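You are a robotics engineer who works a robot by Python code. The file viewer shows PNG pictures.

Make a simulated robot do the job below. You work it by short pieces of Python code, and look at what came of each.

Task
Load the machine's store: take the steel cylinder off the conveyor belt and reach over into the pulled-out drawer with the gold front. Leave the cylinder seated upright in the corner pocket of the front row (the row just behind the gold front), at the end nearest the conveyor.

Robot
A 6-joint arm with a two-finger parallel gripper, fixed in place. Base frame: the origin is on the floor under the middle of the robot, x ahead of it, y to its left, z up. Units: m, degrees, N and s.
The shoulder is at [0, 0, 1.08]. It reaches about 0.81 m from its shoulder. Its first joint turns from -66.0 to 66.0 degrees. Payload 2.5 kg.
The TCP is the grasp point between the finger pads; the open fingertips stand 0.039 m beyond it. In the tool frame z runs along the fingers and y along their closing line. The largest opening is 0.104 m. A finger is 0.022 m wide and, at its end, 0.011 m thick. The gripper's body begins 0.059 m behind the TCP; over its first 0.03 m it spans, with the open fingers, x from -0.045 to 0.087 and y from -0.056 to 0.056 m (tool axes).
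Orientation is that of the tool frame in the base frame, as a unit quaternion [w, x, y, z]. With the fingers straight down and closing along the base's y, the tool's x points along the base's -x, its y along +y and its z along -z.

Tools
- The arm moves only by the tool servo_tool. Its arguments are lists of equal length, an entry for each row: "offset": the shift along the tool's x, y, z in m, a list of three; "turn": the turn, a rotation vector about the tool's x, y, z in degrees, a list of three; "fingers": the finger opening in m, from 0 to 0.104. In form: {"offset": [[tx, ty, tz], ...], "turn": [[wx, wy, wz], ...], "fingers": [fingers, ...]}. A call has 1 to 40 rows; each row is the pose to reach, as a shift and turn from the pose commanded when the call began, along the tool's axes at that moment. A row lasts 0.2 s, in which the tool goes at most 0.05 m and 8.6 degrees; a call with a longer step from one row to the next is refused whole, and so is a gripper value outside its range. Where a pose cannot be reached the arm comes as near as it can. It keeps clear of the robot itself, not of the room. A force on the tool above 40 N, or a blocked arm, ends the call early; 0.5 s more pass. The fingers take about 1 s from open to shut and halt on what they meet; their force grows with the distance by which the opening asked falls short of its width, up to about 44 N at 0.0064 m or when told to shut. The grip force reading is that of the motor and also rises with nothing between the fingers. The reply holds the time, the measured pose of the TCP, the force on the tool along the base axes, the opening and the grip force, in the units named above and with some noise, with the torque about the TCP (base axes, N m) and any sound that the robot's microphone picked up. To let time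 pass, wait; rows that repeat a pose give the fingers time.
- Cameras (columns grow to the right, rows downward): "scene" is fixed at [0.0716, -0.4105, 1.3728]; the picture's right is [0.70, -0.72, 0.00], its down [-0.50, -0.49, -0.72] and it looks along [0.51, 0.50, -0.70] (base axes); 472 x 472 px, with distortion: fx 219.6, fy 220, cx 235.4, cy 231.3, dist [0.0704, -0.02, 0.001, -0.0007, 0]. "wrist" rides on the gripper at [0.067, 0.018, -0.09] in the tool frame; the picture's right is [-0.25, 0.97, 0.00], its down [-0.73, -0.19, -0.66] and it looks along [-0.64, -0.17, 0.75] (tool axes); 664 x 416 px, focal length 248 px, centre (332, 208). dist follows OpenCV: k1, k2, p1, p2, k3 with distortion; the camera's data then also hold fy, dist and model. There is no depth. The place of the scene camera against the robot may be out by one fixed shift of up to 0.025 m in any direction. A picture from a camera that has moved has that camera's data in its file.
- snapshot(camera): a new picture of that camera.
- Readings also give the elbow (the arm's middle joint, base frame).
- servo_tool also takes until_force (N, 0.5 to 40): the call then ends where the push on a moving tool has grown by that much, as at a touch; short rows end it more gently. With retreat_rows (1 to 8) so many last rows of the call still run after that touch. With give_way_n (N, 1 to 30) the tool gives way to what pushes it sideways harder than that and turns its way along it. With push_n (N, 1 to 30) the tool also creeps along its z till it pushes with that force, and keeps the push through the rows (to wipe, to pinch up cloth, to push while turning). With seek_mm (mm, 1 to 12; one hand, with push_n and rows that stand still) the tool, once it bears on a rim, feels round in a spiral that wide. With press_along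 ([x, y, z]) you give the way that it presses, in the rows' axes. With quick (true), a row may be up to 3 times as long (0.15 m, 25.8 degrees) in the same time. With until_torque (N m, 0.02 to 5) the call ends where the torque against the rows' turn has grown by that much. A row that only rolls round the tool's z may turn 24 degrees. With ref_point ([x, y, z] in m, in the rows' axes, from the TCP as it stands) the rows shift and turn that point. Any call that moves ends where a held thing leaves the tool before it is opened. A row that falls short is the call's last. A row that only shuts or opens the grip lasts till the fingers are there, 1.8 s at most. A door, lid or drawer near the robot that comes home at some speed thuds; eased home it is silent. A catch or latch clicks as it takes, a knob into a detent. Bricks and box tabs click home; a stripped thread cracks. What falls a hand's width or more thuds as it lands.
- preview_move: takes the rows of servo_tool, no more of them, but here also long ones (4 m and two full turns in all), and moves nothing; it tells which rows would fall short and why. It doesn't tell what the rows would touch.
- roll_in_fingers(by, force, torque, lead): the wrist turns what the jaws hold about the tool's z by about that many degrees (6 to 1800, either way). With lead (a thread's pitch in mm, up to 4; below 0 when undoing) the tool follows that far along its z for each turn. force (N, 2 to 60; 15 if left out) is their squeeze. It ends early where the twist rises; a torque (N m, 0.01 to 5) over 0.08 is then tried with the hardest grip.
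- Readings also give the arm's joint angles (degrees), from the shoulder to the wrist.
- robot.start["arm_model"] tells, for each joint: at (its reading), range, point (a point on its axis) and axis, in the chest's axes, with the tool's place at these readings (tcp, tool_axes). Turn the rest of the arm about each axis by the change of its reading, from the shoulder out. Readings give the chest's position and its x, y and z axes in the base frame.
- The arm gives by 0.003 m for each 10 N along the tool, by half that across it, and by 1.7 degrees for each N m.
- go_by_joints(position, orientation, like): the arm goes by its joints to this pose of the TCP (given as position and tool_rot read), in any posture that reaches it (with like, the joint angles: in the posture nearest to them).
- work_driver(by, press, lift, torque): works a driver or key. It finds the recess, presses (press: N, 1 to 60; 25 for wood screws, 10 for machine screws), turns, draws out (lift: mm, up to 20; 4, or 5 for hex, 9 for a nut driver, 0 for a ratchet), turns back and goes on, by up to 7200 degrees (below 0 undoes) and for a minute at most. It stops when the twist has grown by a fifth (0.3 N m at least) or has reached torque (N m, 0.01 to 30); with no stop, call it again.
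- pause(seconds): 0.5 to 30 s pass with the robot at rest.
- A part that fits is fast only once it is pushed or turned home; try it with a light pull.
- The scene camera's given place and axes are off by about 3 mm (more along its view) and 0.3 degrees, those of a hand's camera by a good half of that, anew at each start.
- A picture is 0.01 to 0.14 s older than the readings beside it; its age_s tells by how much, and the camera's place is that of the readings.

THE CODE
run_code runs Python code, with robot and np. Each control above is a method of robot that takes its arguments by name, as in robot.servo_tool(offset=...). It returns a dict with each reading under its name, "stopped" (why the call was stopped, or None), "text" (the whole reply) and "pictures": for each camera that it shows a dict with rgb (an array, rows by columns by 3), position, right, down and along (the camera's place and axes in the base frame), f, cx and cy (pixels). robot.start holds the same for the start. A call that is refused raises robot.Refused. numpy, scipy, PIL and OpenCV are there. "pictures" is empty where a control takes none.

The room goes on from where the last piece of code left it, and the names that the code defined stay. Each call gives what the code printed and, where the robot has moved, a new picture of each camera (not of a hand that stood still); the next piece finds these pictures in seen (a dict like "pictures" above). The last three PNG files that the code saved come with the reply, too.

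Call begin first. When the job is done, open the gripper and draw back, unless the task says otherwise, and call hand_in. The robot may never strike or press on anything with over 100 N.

Request:
begin()

```text
The code runs in /workdir/runs/start0.
clock: 0.0
position: [0.3751, -0.154, 1.066]
tool_rot: [0.0, 0.0, 1.0, -0.001]
force: [0.5, 0.8, 0.1]
moment: [0.03, 0.01, 0.06]
finger_gap: 0.1039
grip_force: 0.1
joint angles: [22.5, 22.5, 0.0, 94.7, -20.7, 73.9, -43.1]
elbow: [0.1382, -0.0574, 1.3743]
chest position: [0.0005, -0.0006, 1.0784]
chest axes: [[1.0, 0.0, 0.0], [0.0, 1.0, 0.0], [0.0, 0.0, 1.0]]
at 0 s; pictures: scene, wrist
```

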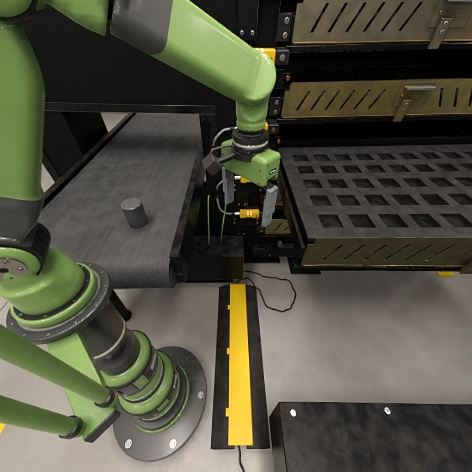

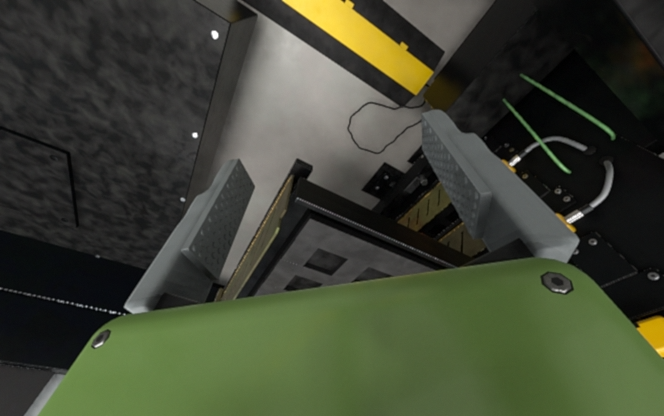

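```python
import numpy as np, cv2
from PIL import Image
s=robot.start
for k,v in s.items():
    if k!='pictures': print(k, v)
for c,p in s['pictures'].items():
    print(c,{k:v for k,v in p.items() if k!='rgb'})
im=s['pictures']['scene']['rgb']
Image.fromarray(im).resize((1416,1416),Image.LANCZOS).save('scene_big.png')
```

```text
stopped None
text clock: 0.0
position: [0.3751, -0.154, 1.066]
tool_rot: [0.0, 0.0, 1.0, -0.001]
force: [0.5, 0.8, 0.1]
moment: [0.03, 0.01, 0.06]
finger_gap: 0.1039
grip_force: 0.1
joint angles: [22.5, 22.5, 0.0, 94.7, -20.7, 73.9, -43.1]
elbow: [0.1382, -0.0574, 1.3743]
chest position: [0.0005, -0.0006, 1.0784]
chest axes: [[1.0, 0.0, 0.0], [0.0, 1.0, 0.0], [0.0, 0.0, 1.0]]
clock 0.0
position [0.3751, -0.154, 1.066]
tool_rot [0.0, 0.0, 1.0, -0.001]
force [0.5, 0.8, 0.1]
moment [0.03, 0.01, 0.06]
finger_gap 0.1039
grip_force 0.1
joint angles [22.5, 22.5, 0.0, 94.7, -20.7, 73.9, -43.1]
elbow [0.1382, -0.0574, 1.3743]
chest position [0.0005, -0.0006, 1.0784]
chest axes [[1.0, 0.0, 0.0], [0.0, 1.0, 0.0], [0.0, 0.0, 1.0]]
arm_model {'at': [22.52, 22.53, 0.0, 94.68, -20.68, 73.89, -43.1], 'range': [[-64.0, 64.0], [-84.0, 118.0], [0.0, 0.0], [2.0, 147.0], [-164.0, 164.0], [-164.0, 164.0], [-172.0, 172.0]], 'point': [[0.0, 0.0, -0.115], [0.0, 0.0, 0.0], [0.035, -0.0145, 0.0914], [0.1401, -0.0581, 0.2943], [0.2227, -0.0923, 0.2792], [0.3735, -0.1549, 0.1952], [0.3735, -0.155, 0.1312]], 'axis': [[0.0, 0.0, -1.0], [0.383, 0.9237, 0.0], [0.0, 0.0, 0.0], [0.383, 0.9237, 0.0], [0.8215, -0.3406, -0.4573], [0.592, 0.6316, -0.5007], [0.0006, -0.0014, -1.0]], 'slides': [False, False, False, False, False, False, False], 'tcp': [0.3736, -0.1552, -0.0133], 'tool_axes': [[-1.0, 0.0, -0.0006], [0.0, 1.0, -0.0014], [0.0006, -0.0014, -1.0]]}
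scene {'position': array([ 0.0716, -0.4105,  1.3728]), 'right': array([ 0.6967, -0.7173,  0.    ]), 'down': array([-0.5001, -0.4857, -0.7169]), 'along': array([ 0.5143,  0.4995, -0.6972]), 'f': 219.6, 'cx': 235.4, 'cy': 231.3, 'fy': 220.0, 'dist': array([ 0.0704, -0.02  ,  0.001 , -0.0007,  0.    ]), 'model': 'radial', 'age_s': 0.021}
wrist {'position': array([ 0.3061, -0.1382,  1.1566]), 'right': array([ 2.514e-01,  9.679e-01, -7.000e-04]), 'down': array([ 0.7284, -0.1888,  0.6587]), 'along': array([ 0.6374, -0.1661, -0.7524]), 'f': 248.1, 'cx': 332.0, 'cy': 208.0, 'age_s': 0.028}
at 0 s; pictures: scene_big.png
```

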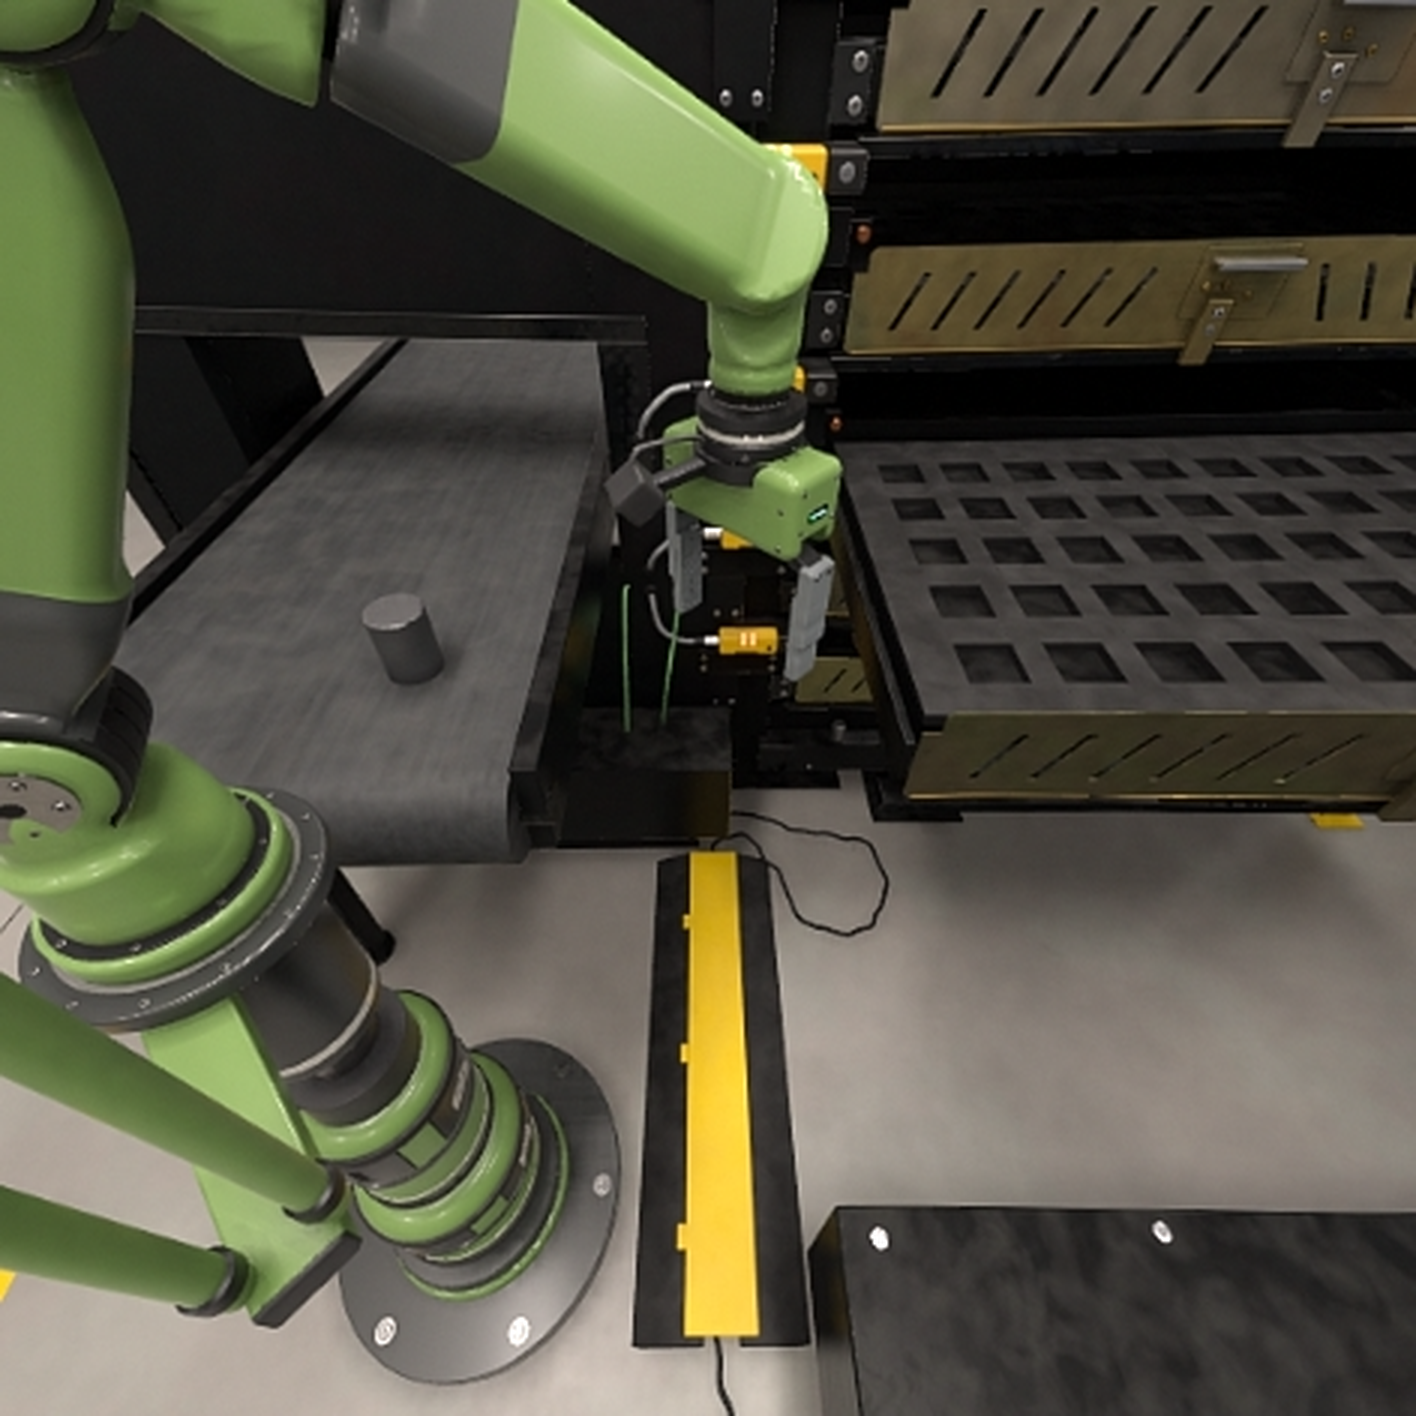

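```python
from scipy.spatial.transform import Rotation as Rot
np.set_printoptions(precision=4,suppress=True)
def ray(p,u,v):
    if 'dist' in p and p['dist'] is not None:
        K=np.array([[p['f'],0,p['cx']],[0,p.get('fy',p['f']),p['cy']],[0,0,1]])
        x,y=cv2.undistortPoints(np.array([[[u,v]]],float),K,np.array(p['dist'],float))[0,0]
    else:
        x,y=(u-p['cx'])/p['f'],(v-p['cy'])/p['f']
    d=np.array(p['along'])+x*np.array(p['right'])+y*np.array(p['down'])
    return np.array(p['position']),d/np.linalg.norm(d)
def atz(p,u,v,z):
    o,d=ray(p,u,v); return o+d*(z-o[2])/d[2]
def proj(p,P):
    P=np.atleast_2d(P)-np.array(p['position'])
    c=np.stack([P@np.array(p['right']),P@np.array(p['down']),P@np.array(p['along'])],1)
    K=np.array([[p['f'],0,p['cx']],[0,p.get('fy',p['f']),p['cy']],[0,0,1]])
    d=np.array(p['dist'],float) if p.get('dist') is not None else np.zeros(5)
    return cv2.projectPoints(c,np.zeros(3),np.zeros(3),K,d)[0][:,0]
def tri(rs):
    A=np.zeros((3,3));b=np.zeros(3)
    for o,d in rs:
        M=np.eye(3)-np.outer(d,d);A+=M;b+=M@o
    P=np.linalg.solve(A,b)
    return P,[float(np.linalg.norm(np.cross(P-o,d))) for o,d in rs]
def crop(p,box,sc,name,gamma=1.0):
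    im=p['rgb'][box[1]:box[3],box[0]:box[2]]
    im=(255*(im/255.)**gamma).astype(np.uint8)
    Image.fromarray(im).resize((im.shape[1]*sc,im.shape[0]*sc),Image.BICUBIC).save(name)
S0=s['pictures']['scene'];W0=s['pictures']['wrist']
for z in (0.7,0.75,0.8,0.85,0.9,0.95):
    print(z,'cyl base',atz(S0,137.5,221,z),'pocket',atz(S0,330.5,220.5,z),'corner',atz(S0,307,237.5,z))
print(tri([ray(S0,330.5,220.5),ray(W0,325,262)]))
crop(S0,(260,130,472,290),6,'a.png',0.6)
crop(W0,(180,120,500,320),4,'b.png',0.6)
crop(S0,(100,180,170,240),12,'c.png',0.8)
```

```text
0.7 cyl base [0.3058 0.4381 0.7   ] pocket [ 0.9219 -0.191   0.7   ] corner [ 0.7527 -0.1726  0.7   ]
0.75 cyl base [0.2884 0.375  0.75  ] pocket [ 0.8587 -0.2074  0.75  ] corner [ 0.7021 -0.1903  0.75  ]
0.8 cyl base [0.271 0.312 0.8  ] pocket [ 0.7955 -0.2237  0.8   ] corner [ 0.6515 -0.2079  0.8   ]
0.85 cyl base [0.2536 0.2489 0.85  ] pocket [ 0.7323 -0.24    0.85  ] corner [ 0.6008 -0.2256  0.85  ]
0.9 cyl base [0.2362 0.1859 0.9   ] pocket [ 0.6691 -0.2563  0.9   ] corner [ 0.5502 -0.2433  0.9   ]
0.95 cyl base [0.2188 0.1228 0.95  ] pocket [ 0.6059 -0.2726  0.95  ] corner [ 0.4996 -0.261   0.95  ]
(array([ 0.6887, -0.25  ,  0.8728]), [0.00917372307799803, 0.009173723077998026])
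at 0 s; pictures: a.png, b.png, c.png
```

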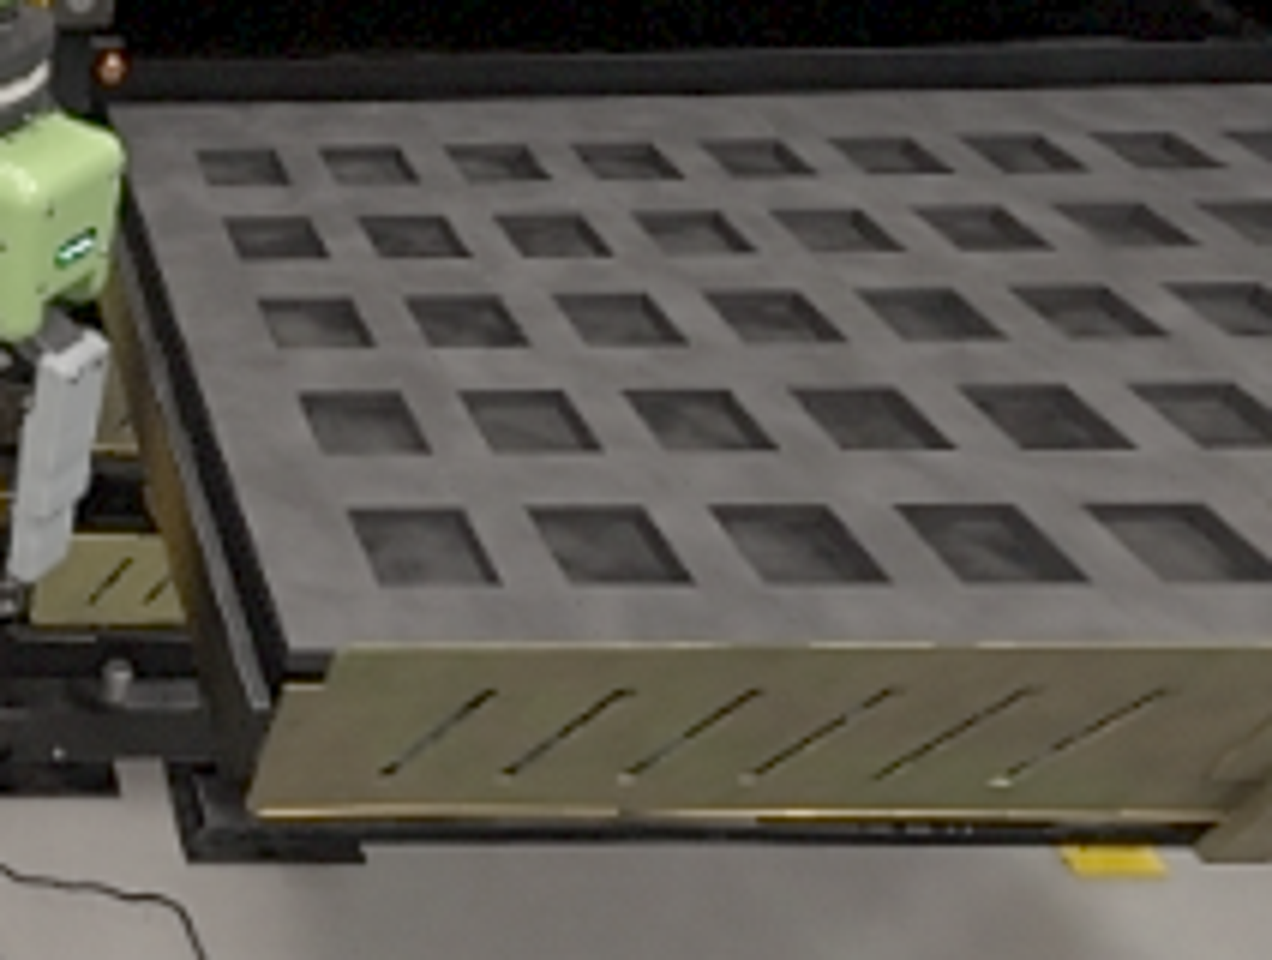

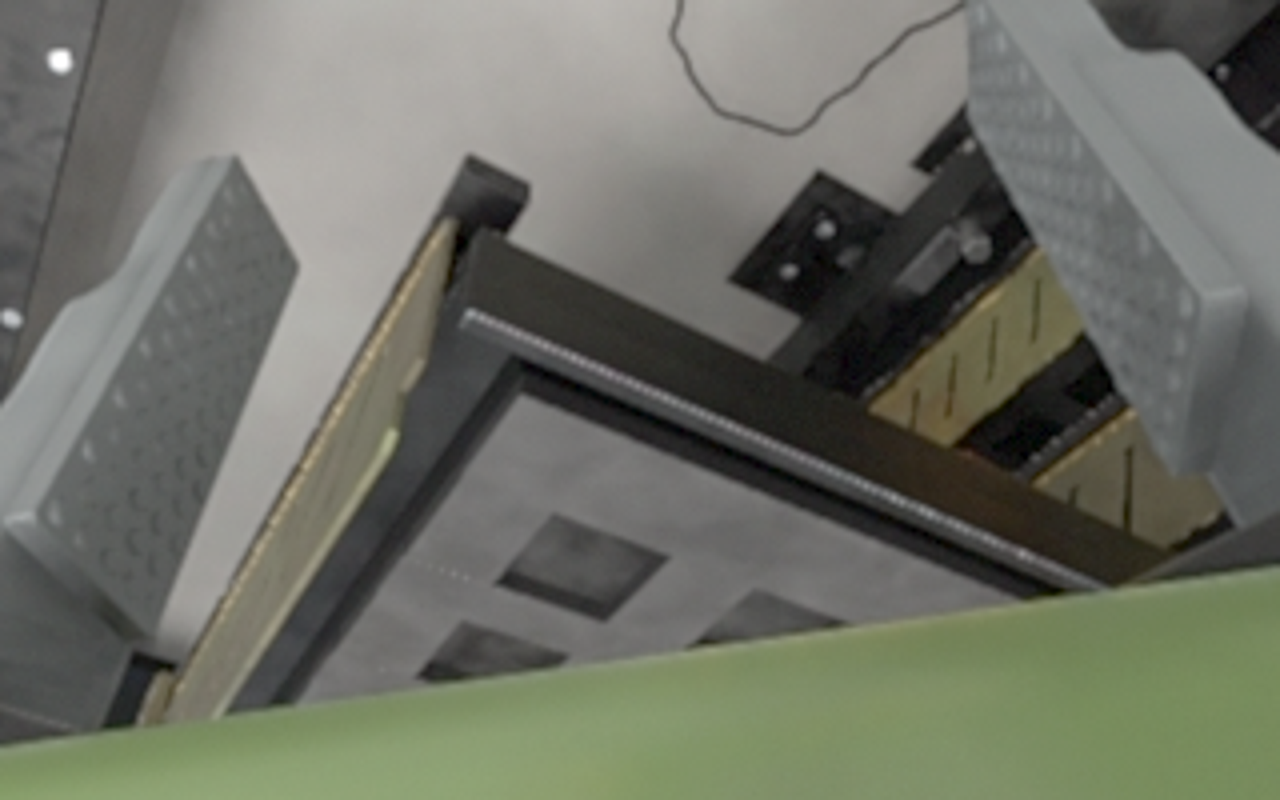

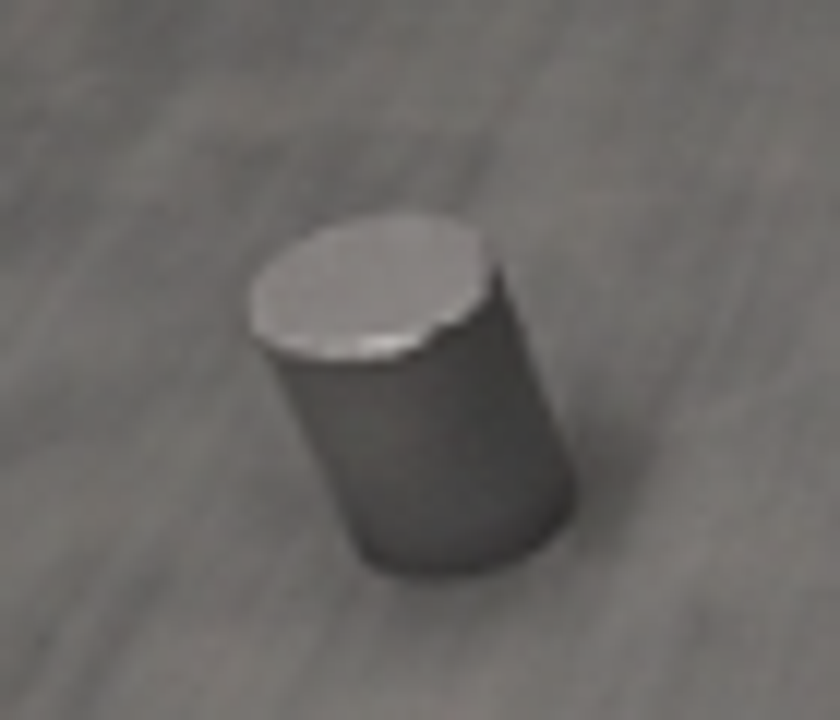

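```python
AM=s['arm_model']
CH=np.array([0,0,1.08])
def fk(q,full=False):
    R=np.eye(3);t=np.zeros(3);pts=[]
    for i in range(7):
        a=np.array(AM['axis'][i]);p=np.array(AM['point'][i])
        pts.append(R@p+t+CH)
        if np.linalg.norm(a)<0.5: continue
        Ri=Rot.from_rotvec(a/np.linalg.norm(a)*np.radians(q[i]-AM['at'][i])).as_matrix()
        t=t+R@(p-Ri@p);R=R@Ri
    P=R@np.array(AM['tcp'])+t+CH;RR=R@np.array(AM['tool_axes']).T
    return (P,RR,pts) if full else (P,RR)
from scipy.optimize import least_squares
idx=[0,1,3,4,5,6]
lo=np.array([AM['range'][i][0] for i in idx]);hi=np.array([AM['range'][i][1] for i in idx])
def ik(P,R,q0):
    def f(x):
        q=np.zeros(7);q[idx]=x;p,r=fk(q)
        return np.r_[(p-P)*100,Rot.from_matrix(r@R.T).as_rotvec()*20]
    r=least_squares(f,np.clip(np.array(q0,float)[idx],lo+.01,hi-.01),bounds=(lo,hi))
    q=np.zeros(7);q[idx]=r.x
    return q,np.linalg.norm(r.fun)
def q2R(q): return Rot.from_quat([q[1],q[2],q[3],q[0]]).as_matrix()
def R2q(R):
    q=Rot.from_matrix(R).as_quat();return [q[3],q[0],q[1],q[2]]
def toolR(az,tilt,roll=0):
    # fingers lean outward toward azimuth az by tilt from straight down; roll=0: camera on the under/back side; 180: on top
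    R0=np.diag([-1.,1,-1])
    return Rot.from_euler('z',az,degrees=True).as_matrix()@Rot.from_euler('y',-tilt,degrees=True).as_matrix()@R0@Rot.from_euler('z',roll,degrees=True).as_matrix()
cmd={'P':np.array(s['position']),'R':q2R(s['tool_rot']),'f':0.104}
last=s
def rows(P,R,f=None,step=0.03,ang=6,n=None,frm=None):
    P0,R0=(cmd['P'],cmd['R']) if frm is None else frm
    d=R0.T@(np.array(P)-P0);w=Rot.from_matrix(R0.T@R).as_rotvec(degrees=True)
    if n is None: n=max(1,int(np.ceil(max(np.linalg.norm(d)/step,np.linalg.norm(w)/ang))))
    f=cmd['f'] if f is None else f
    return dict(offset=[(d*(i+1)/n).tolist() for i in range(n)],turn=[(w*(i+1)/n).tolist() for i in range(n)],fingers=[f]*n)
def show(r):
    print({k:r.get(k) for k in ('position','tool_rot','force','moment','finger_gap','grip_force','joint angles','stopped')})
def go(P,R=None,f=None,step=0.03,ang=6,hold=1,quiet=False,**kw):
    global last
    R=cmd['R'] if R is None else R
    a=rows(P,R,f,step,ang)
    for k in a: a[k]=a[k]+[a[k][-1]]*hold
    r=robot.servo_tool(**a,**kw);last=r
    if f is not None: cmd['f']=f
    err=np.linalg.norm(np.array(r['position'])-P)
    if r['stopped'] or err>0.008:
        print('!!',r['text']);cmd['P']=np.array(r['position']);cmd['R']=q2R(r['tool_rot'])
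    else:
        cmd['P']=np.array(P,float);cmd['R']=R
        if not quiet: show(r)
    return r
def prev(P,R):
    r=robot.preview_move(**rows(P,R));print(r['text'])
print(fk(s['joint angles']))
for (u,v) in [(293,156),(300,158),(279,148),(472,142)]: print(atz(S0,u,v,0.87))
for c in [(349,509),(466,509),(503,585),(385,585)]:
    print(atz(S0,260+c[0]/6-.5,130+c[1]/6-.5,0.87))
for c in [(553,514),(670,556),(606,622),(495,585)]:
    print(atz(W0,180+c[0]/4-.5,120+c[1]/4-.5,0.87))
prev([0.48,-0.2,1.10],toolR(-20,10))
```

```text
(array([ 0.3735, -0.1551,  1.0668]), array([[-1.    , -0.0004,  0.0005],
       [-0.0004,  1.    , -0.0017],
       [-0.0005, -0.0017, -1.    ]]))
[1.0282 0.1182 0.87  ]
[1.0333 0.0813 0.87  ]
[1.0555 0.2237 0.87  ]
[ 1.7718 -0.4668  0.87  ]
[ 0.7067 -0.1989  0.87  ]
[ 0.7533 -0.2474  0.87  ]
[ 0.7057 -0.2917  0.87  ]
[ 0.6614 -0.246   0.87  ]
[ 0.6345 -0.25    0.87  ]
[ 0.6773 -0.2059  0.87  ]
[ 0.7217 -0.2484  0.87  ]
[ 0.6783 -0.2924  0.87  ]
every row is in reach
at 0 s; pictures: scene, wrist
```

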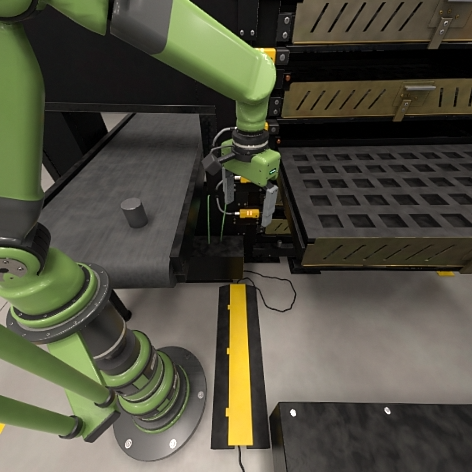

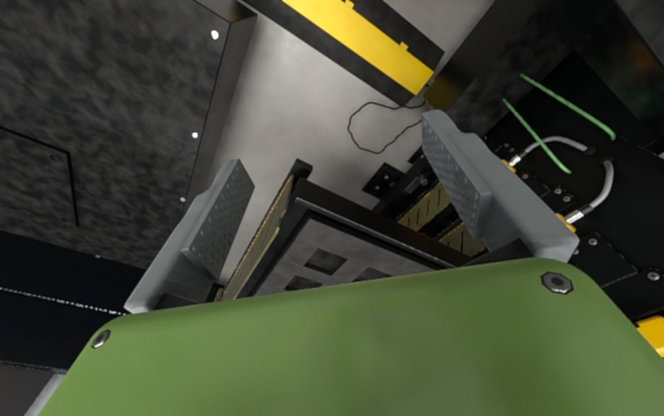

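```python
r=go([0.53,-0.2,1.08],toolR(-20,10),hold=2)
W1=robot.snapshot(camera='wrist')['pictures']['wrist']
r=go([0.62,-0.23,1.05],toolR(-20,22),hold=2)
W2=robot.snapshot(camera='wrist')['pictures']['wrist']
crop(W1,(0,0,664,416),2,'a.png',0.7);crop(W2,(0,0,664,416),2,'b.png',0.7)
```

```text
{'position': [0.5287, -0.2, 1.0791], 'tool_rot': [0.084, 0.174, 0.981, -0.014], 'force': [-0.5, -0.5, -0.5], 'moment': [0.01, 0.01, -0.02], 'finger_gap': 0.1039, 'grip_force': 0.1, 'joint angles': [20.8, 46.5, 0.0, 49.7, -25.7, 88.2, -26.6], 'stopped': None}
{'position': [0.6152, -0.2289, 1.0513], 'tool_rot': [0.186, 0.172, 0.967, -0.034], 'force': [0.1, -0.3, 0.1], 'moment': [0.01, -0.04, 0.01], 'finger_gap': 0.1039, 'grip_force': 0.0, 'joint angles': [20.5, 69.1, 0.0, 11.1, -27.8, 93.3, -28.3], 'stopped': None}
at 3 s; pictures: scene, wrist, a.png, b.png
```

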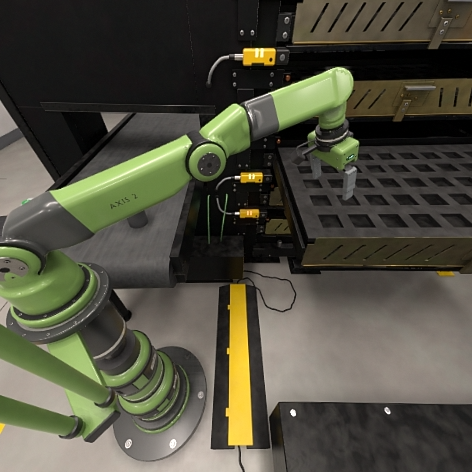

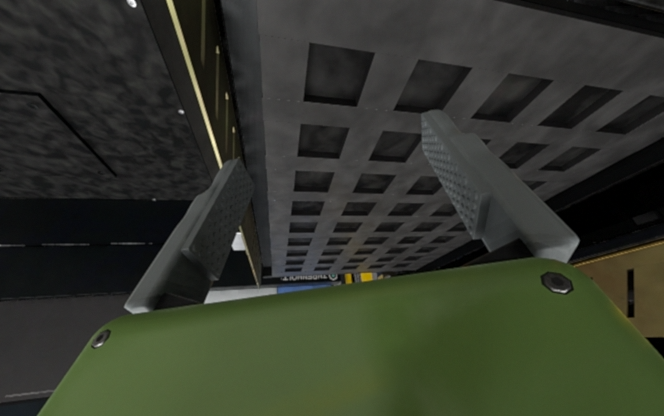

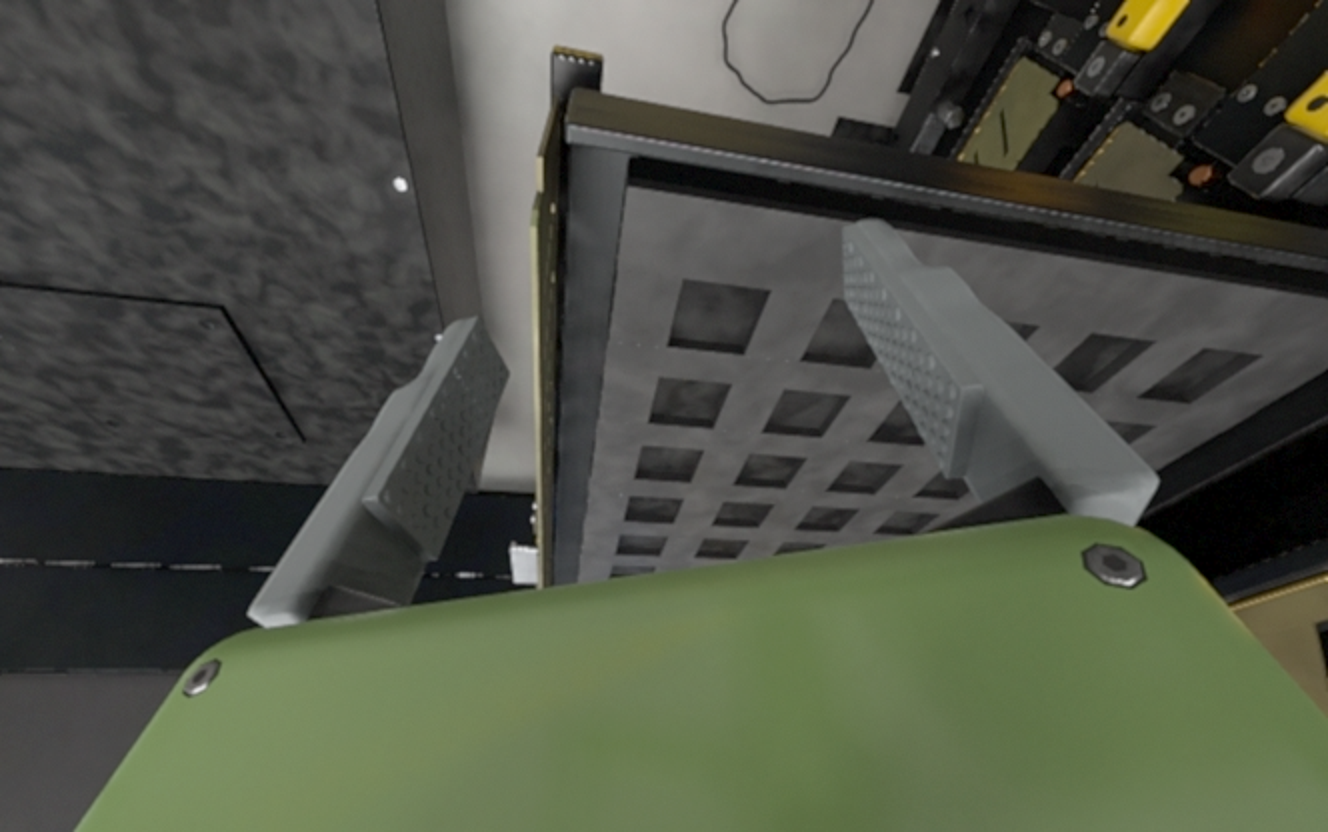

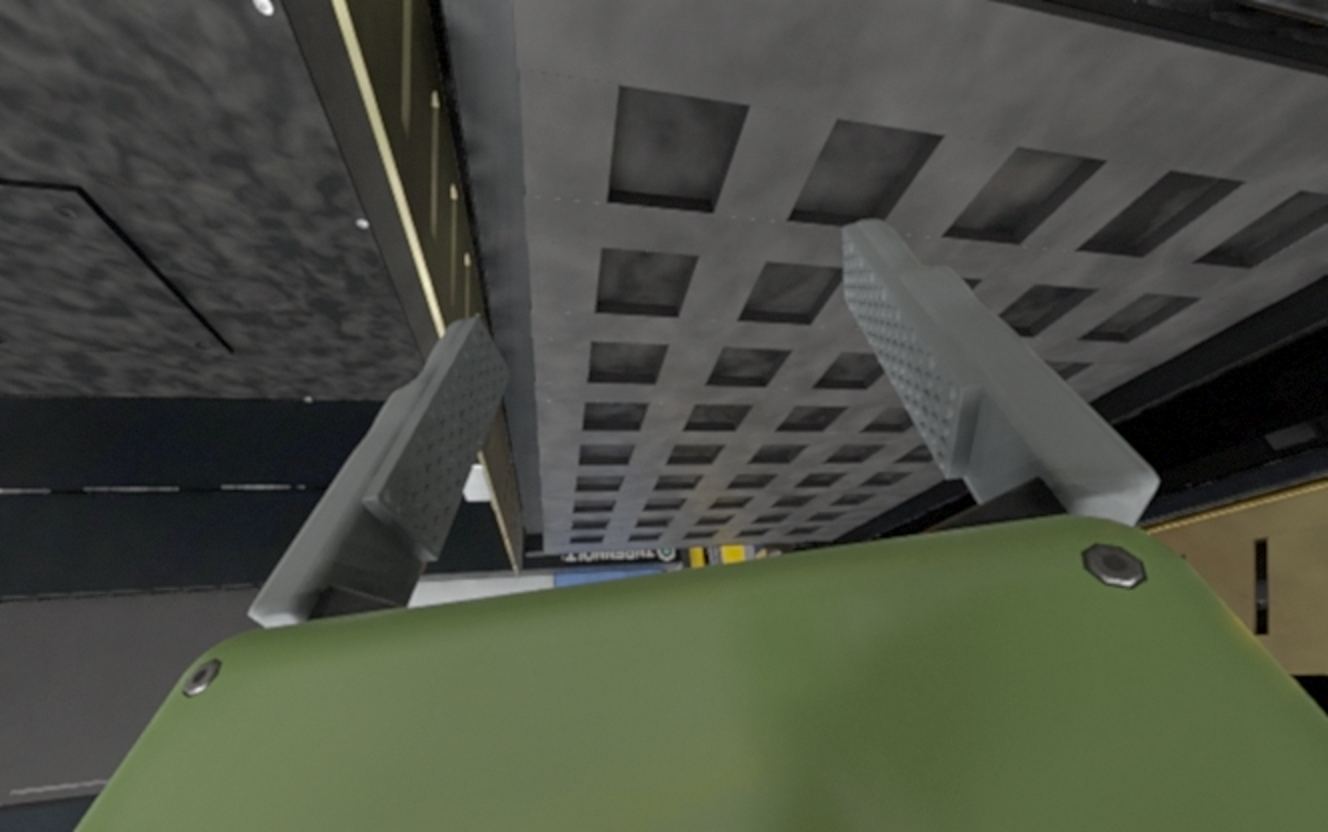

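```python
def px(c,sc,o=(0,0)): return (o[0]+c[0]/sc-.5,o[1]+c[1]/sc-.5)
c0=[(553,514),(670,556),(606,622),(495,585)]
c1=[(683,280),(771,290),(745,354),(668,346)]
c2=[(620,86),(749,105),(712,212),(608,202)]
PC=[]
for a,b,c in zip(c0,c1,c2):
    P,e=tri([ray(W0,*px(a,4,(180,120))),ray(W1,*px(b,2)),ray(W2,*px(c,2))]);PC.append(P);print(P,np.array(e))
PC=np.array(PC);print(PC.mean(0),np.linalg.norm(PC-np.roll(PC,1,0),axis=1))
print('foam corner',tri([ray(W0,*px((524,392),4,(180,120))),ray(W1,*px((628,186),2))]))
print('rim inner corner',tri([ray(W0,*px((517,358),4,(180,120))),ray(W1,*px((630,155),2))]))
print('rim outer corner',tri([ray(W0,*px((467,312),4,(180,120))),ray(W1,*px((566,125),2))]))
print('gold top',tri([ray(W0,*px((393,430),4,(180,120))),ray(W1,*px((534,205),2))]))
print('gold top scene',tri([ray(W0,*px((393,430),4,(180,120))),ray(S0,*px((342,648),6,(260,130)))]))
for W in (W0,W1,W2): print(W['position'],W['along'],W['age_s'])
crop(W1,(240,10,440,200),6,'a.png',0.6);crop(W2,(240,0,440,130),6,'b.png',0.6)
```

```text
[ 0.6428 -0.2537  0.8627] [0.0008 0.0005 0.0005]
[ 0.6892 -0.2082  0.8606] [0.0003 0.0005 0.0006]
[ 0.7328 -0.2526  0.8623] [0.0012 0.0007 0.0018]
[ 0.6879 -0.2976  0.8627] [0.0012 0.0007 0.0015]
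[ 0.6882 -0.253   0.8621] [0.063  0.065  0.0623 0.0635]
foam corner (array([ 0.5689, -0.2443,  0.8598]), [0.0010892373268769928, 0.001089237326877018])
rim inner corner (array([ 0.5582, -0.2397,  0.8502]), [0.0036179567151880697, 0.0036179567151881035])
rim outer corner (array([ 0.5227, -0.2517,  0.8603]), [0.00044304327047166287, 0.00044304327047146516])
gold top (array([ 0.5296, -0.2753,  0.9107]), [0.0003093746451993458, 0.0003093746451993417])
gold top scene (array([ 0.5291, -0.2722,  0.9255]), [0.009555626972332053, 0.00955562697233203])
[ 0.3061 -0.1382  1.1566] [ 0.6374 -0.1661 -0.7524] 0.028
[ 0.4578 -0.1576  1.1564] [ 0.6509 -0.4151 -0.6356] 0.049
[ 0.5314 -0.1814  1.109 ] [ 0.759  -0.4565 -0.4643] 0.038
at 3 s; pictures: a.png, b.png
```

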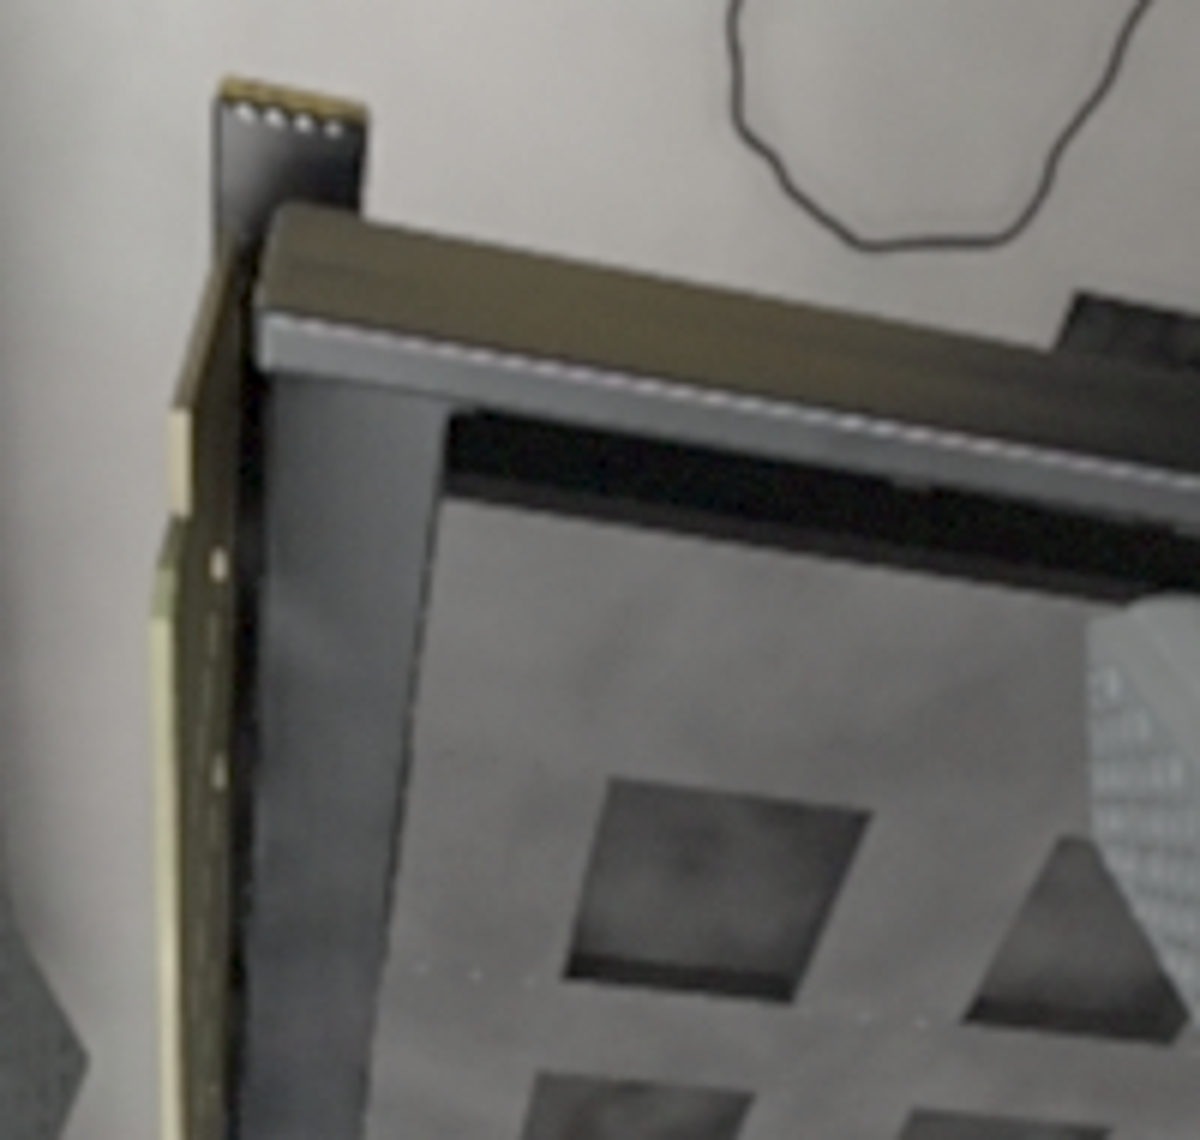

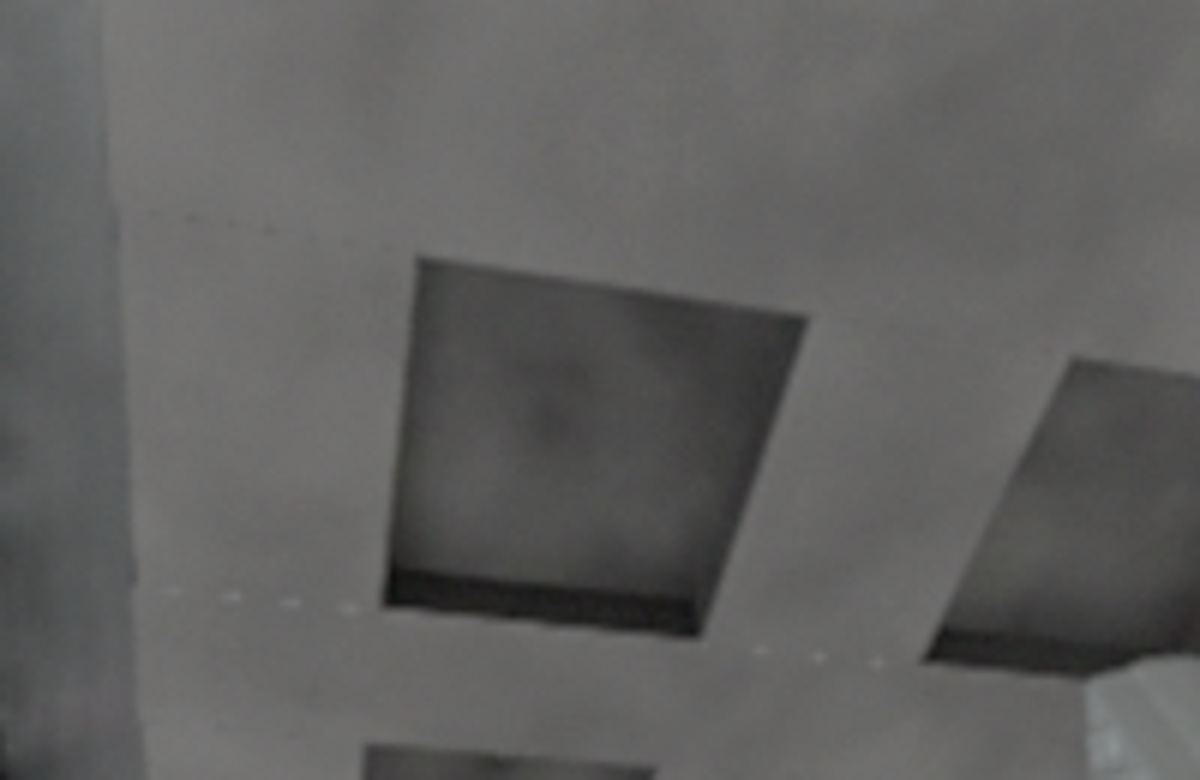

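```python
for c in [(390,568),(697,598)]:
    o,d=ray(W2,*px(c,6,(240,0)))
    # far wall plane
    e=PC[2]-PC[3];n=np.array([e[1],-e[0],0]);t=((PC[3]-o)@n)/(d@n);print('floor',o+t*d)
q=np.array(last['joint angles'])
for P,R in [([0.40,-0.14,1.09],toolR(-20,0)),([0.33,0.08,1.09],toolR(15,0)),([0.22,0.20,1.07],toolR(45,0))]:
    q,e=ik(np.array(P),R,q);print(q,e)
r=go([0.42,-0.14,1.09],toolR(-20,0))
r=go([0.31,0.08,1.09],toolR(30,0),hold=2)
C1=robot.snapshot(camera='wrist')['pictures']['wrist']
```

```text
floor [ 0.6885 -0.297   0.8537]
floor [ 0.7329 -0.2526  0.8528]
[ 19.2822  24.4985   0.      86.334  -23.4641  81.9131 -22.7464] 2.336136120176504e-13
[-13.6365  10.6023   0.     106.9919 -20.4756  73.4933 -21.839 ] 7.061364106109329e-13
[-42.2843   5.3089   0.     118.5063 -17.9555  65.8853 -20.6709] 1.2453544251148246e-10
{'position': [0.4137, -0.1398, 1.0923], 'tool_rot': [-0.001, 0.175, 0.985, 0.001], 'force': [0.0, 0.0, -0.5], 'moment': [0.01, -0.01, 0.04], 'finger_gap': 0.1039, 'grip_force': 0.1, 'joint angles': [18.8, 26.9, 0.0, 81.9, -24.4, 84.7, -23.2], 'stopped': None}
{'position': [0.3053, 0.0815, 1.0925], 'tool_rot': [-0.004, -0.259, 0.966, 0.002], 'force': [0.5, 0.0, 0.5], 'moment': [0.0, 0.01, 0.0], 'finger_gap': 0.1039, 'grip_force': 0.0, 'joint angles': [-14.6, 6.7, 0.0, 111.2, -20.2, 73.6, -36.1], 'stopped': None}
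at 8 s; pictures: scene, wrist
```

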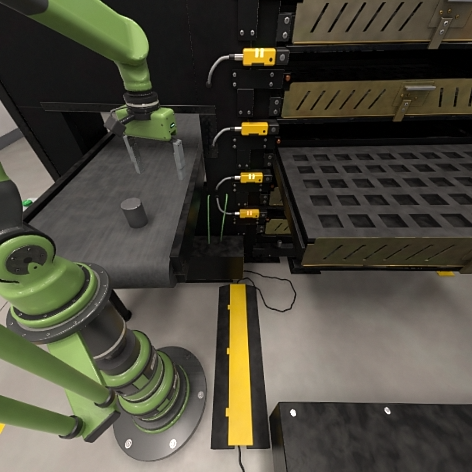

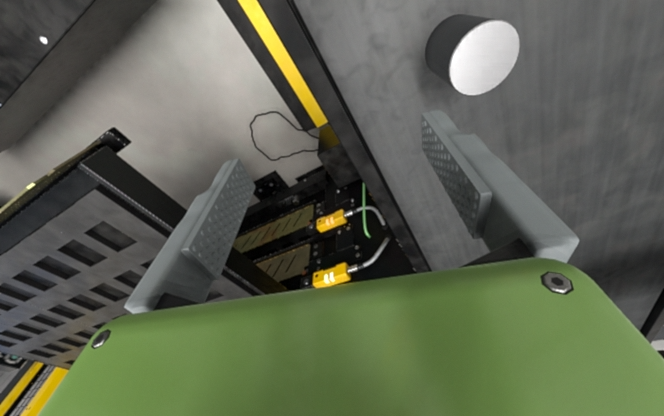

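```python
def sync(n=3):
    global last
    Ps=[];Rs=[]
    for i in range(n):
        r=robot.pause(seconds=0.5);Ps.append(r['position']);Rs.append(q2R(r['tool_rot']))
    cmd['P']=np.mean(Ps,0);cmd['R']=Rot.from_matrix(np.array(Rs)).mean().as_matrix();last=r
    print('sync',cmd['P'],np.std(Ps,0),r['force'])
sync()
r=go([0.21,0.17,1.06],toolR(50,0),hold=2)
C2=robot.snapshot(camera='wrist')['pictures']['wrist']
r=go([0.19,0.26,1.04],toolR(20,0),hold=2)
C3=robot.snapshot(camera='wrist')['pictures']['wrist']
crop(C1,(400,0,560,120),8,'a.png');crop(C2,(0,0,664,416),2,'b.png');crop(C3,(0,0,664,416),2,'c.png')
```

```text
sync [0.3054 0.0813 1.0925] [0. 0. 0.] [-0.6, -0.6, 0.4]
{'position': [0.2093, 0.1673, 1.0593], 'tool_rot': [0.002, -0.422, 0.907, -0.001], 'force': [-0.6, -0.1, 0.2], 'moment': [-0.02, -0.01, 0.0], 'finger_gap': 0.1039, 'grip_force': 0.0, 'joint angles': [-38.9, 1.5, 0.0, 125.4, -17.0, 62.1, -27.5], 'stopped': None}
{'position': [0.19, 0.2589, 1.0406], 'tool_rot': [0.0, -0.172, 0.985, 0.0], 'force': [-0.2, -0.3, -0.8], 'moment': [0.0, 0.0, -0.01], 'finger_gap': 0.1039, 'grip_force': 0.1, 'joint angles': [-53.8, 11.7, 0.0, 117.2, -16.2, 59.8, 18.1], 'stopped': None}
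at 13 s; pictures: scene, wrist, a.png, b.png, c.png
```

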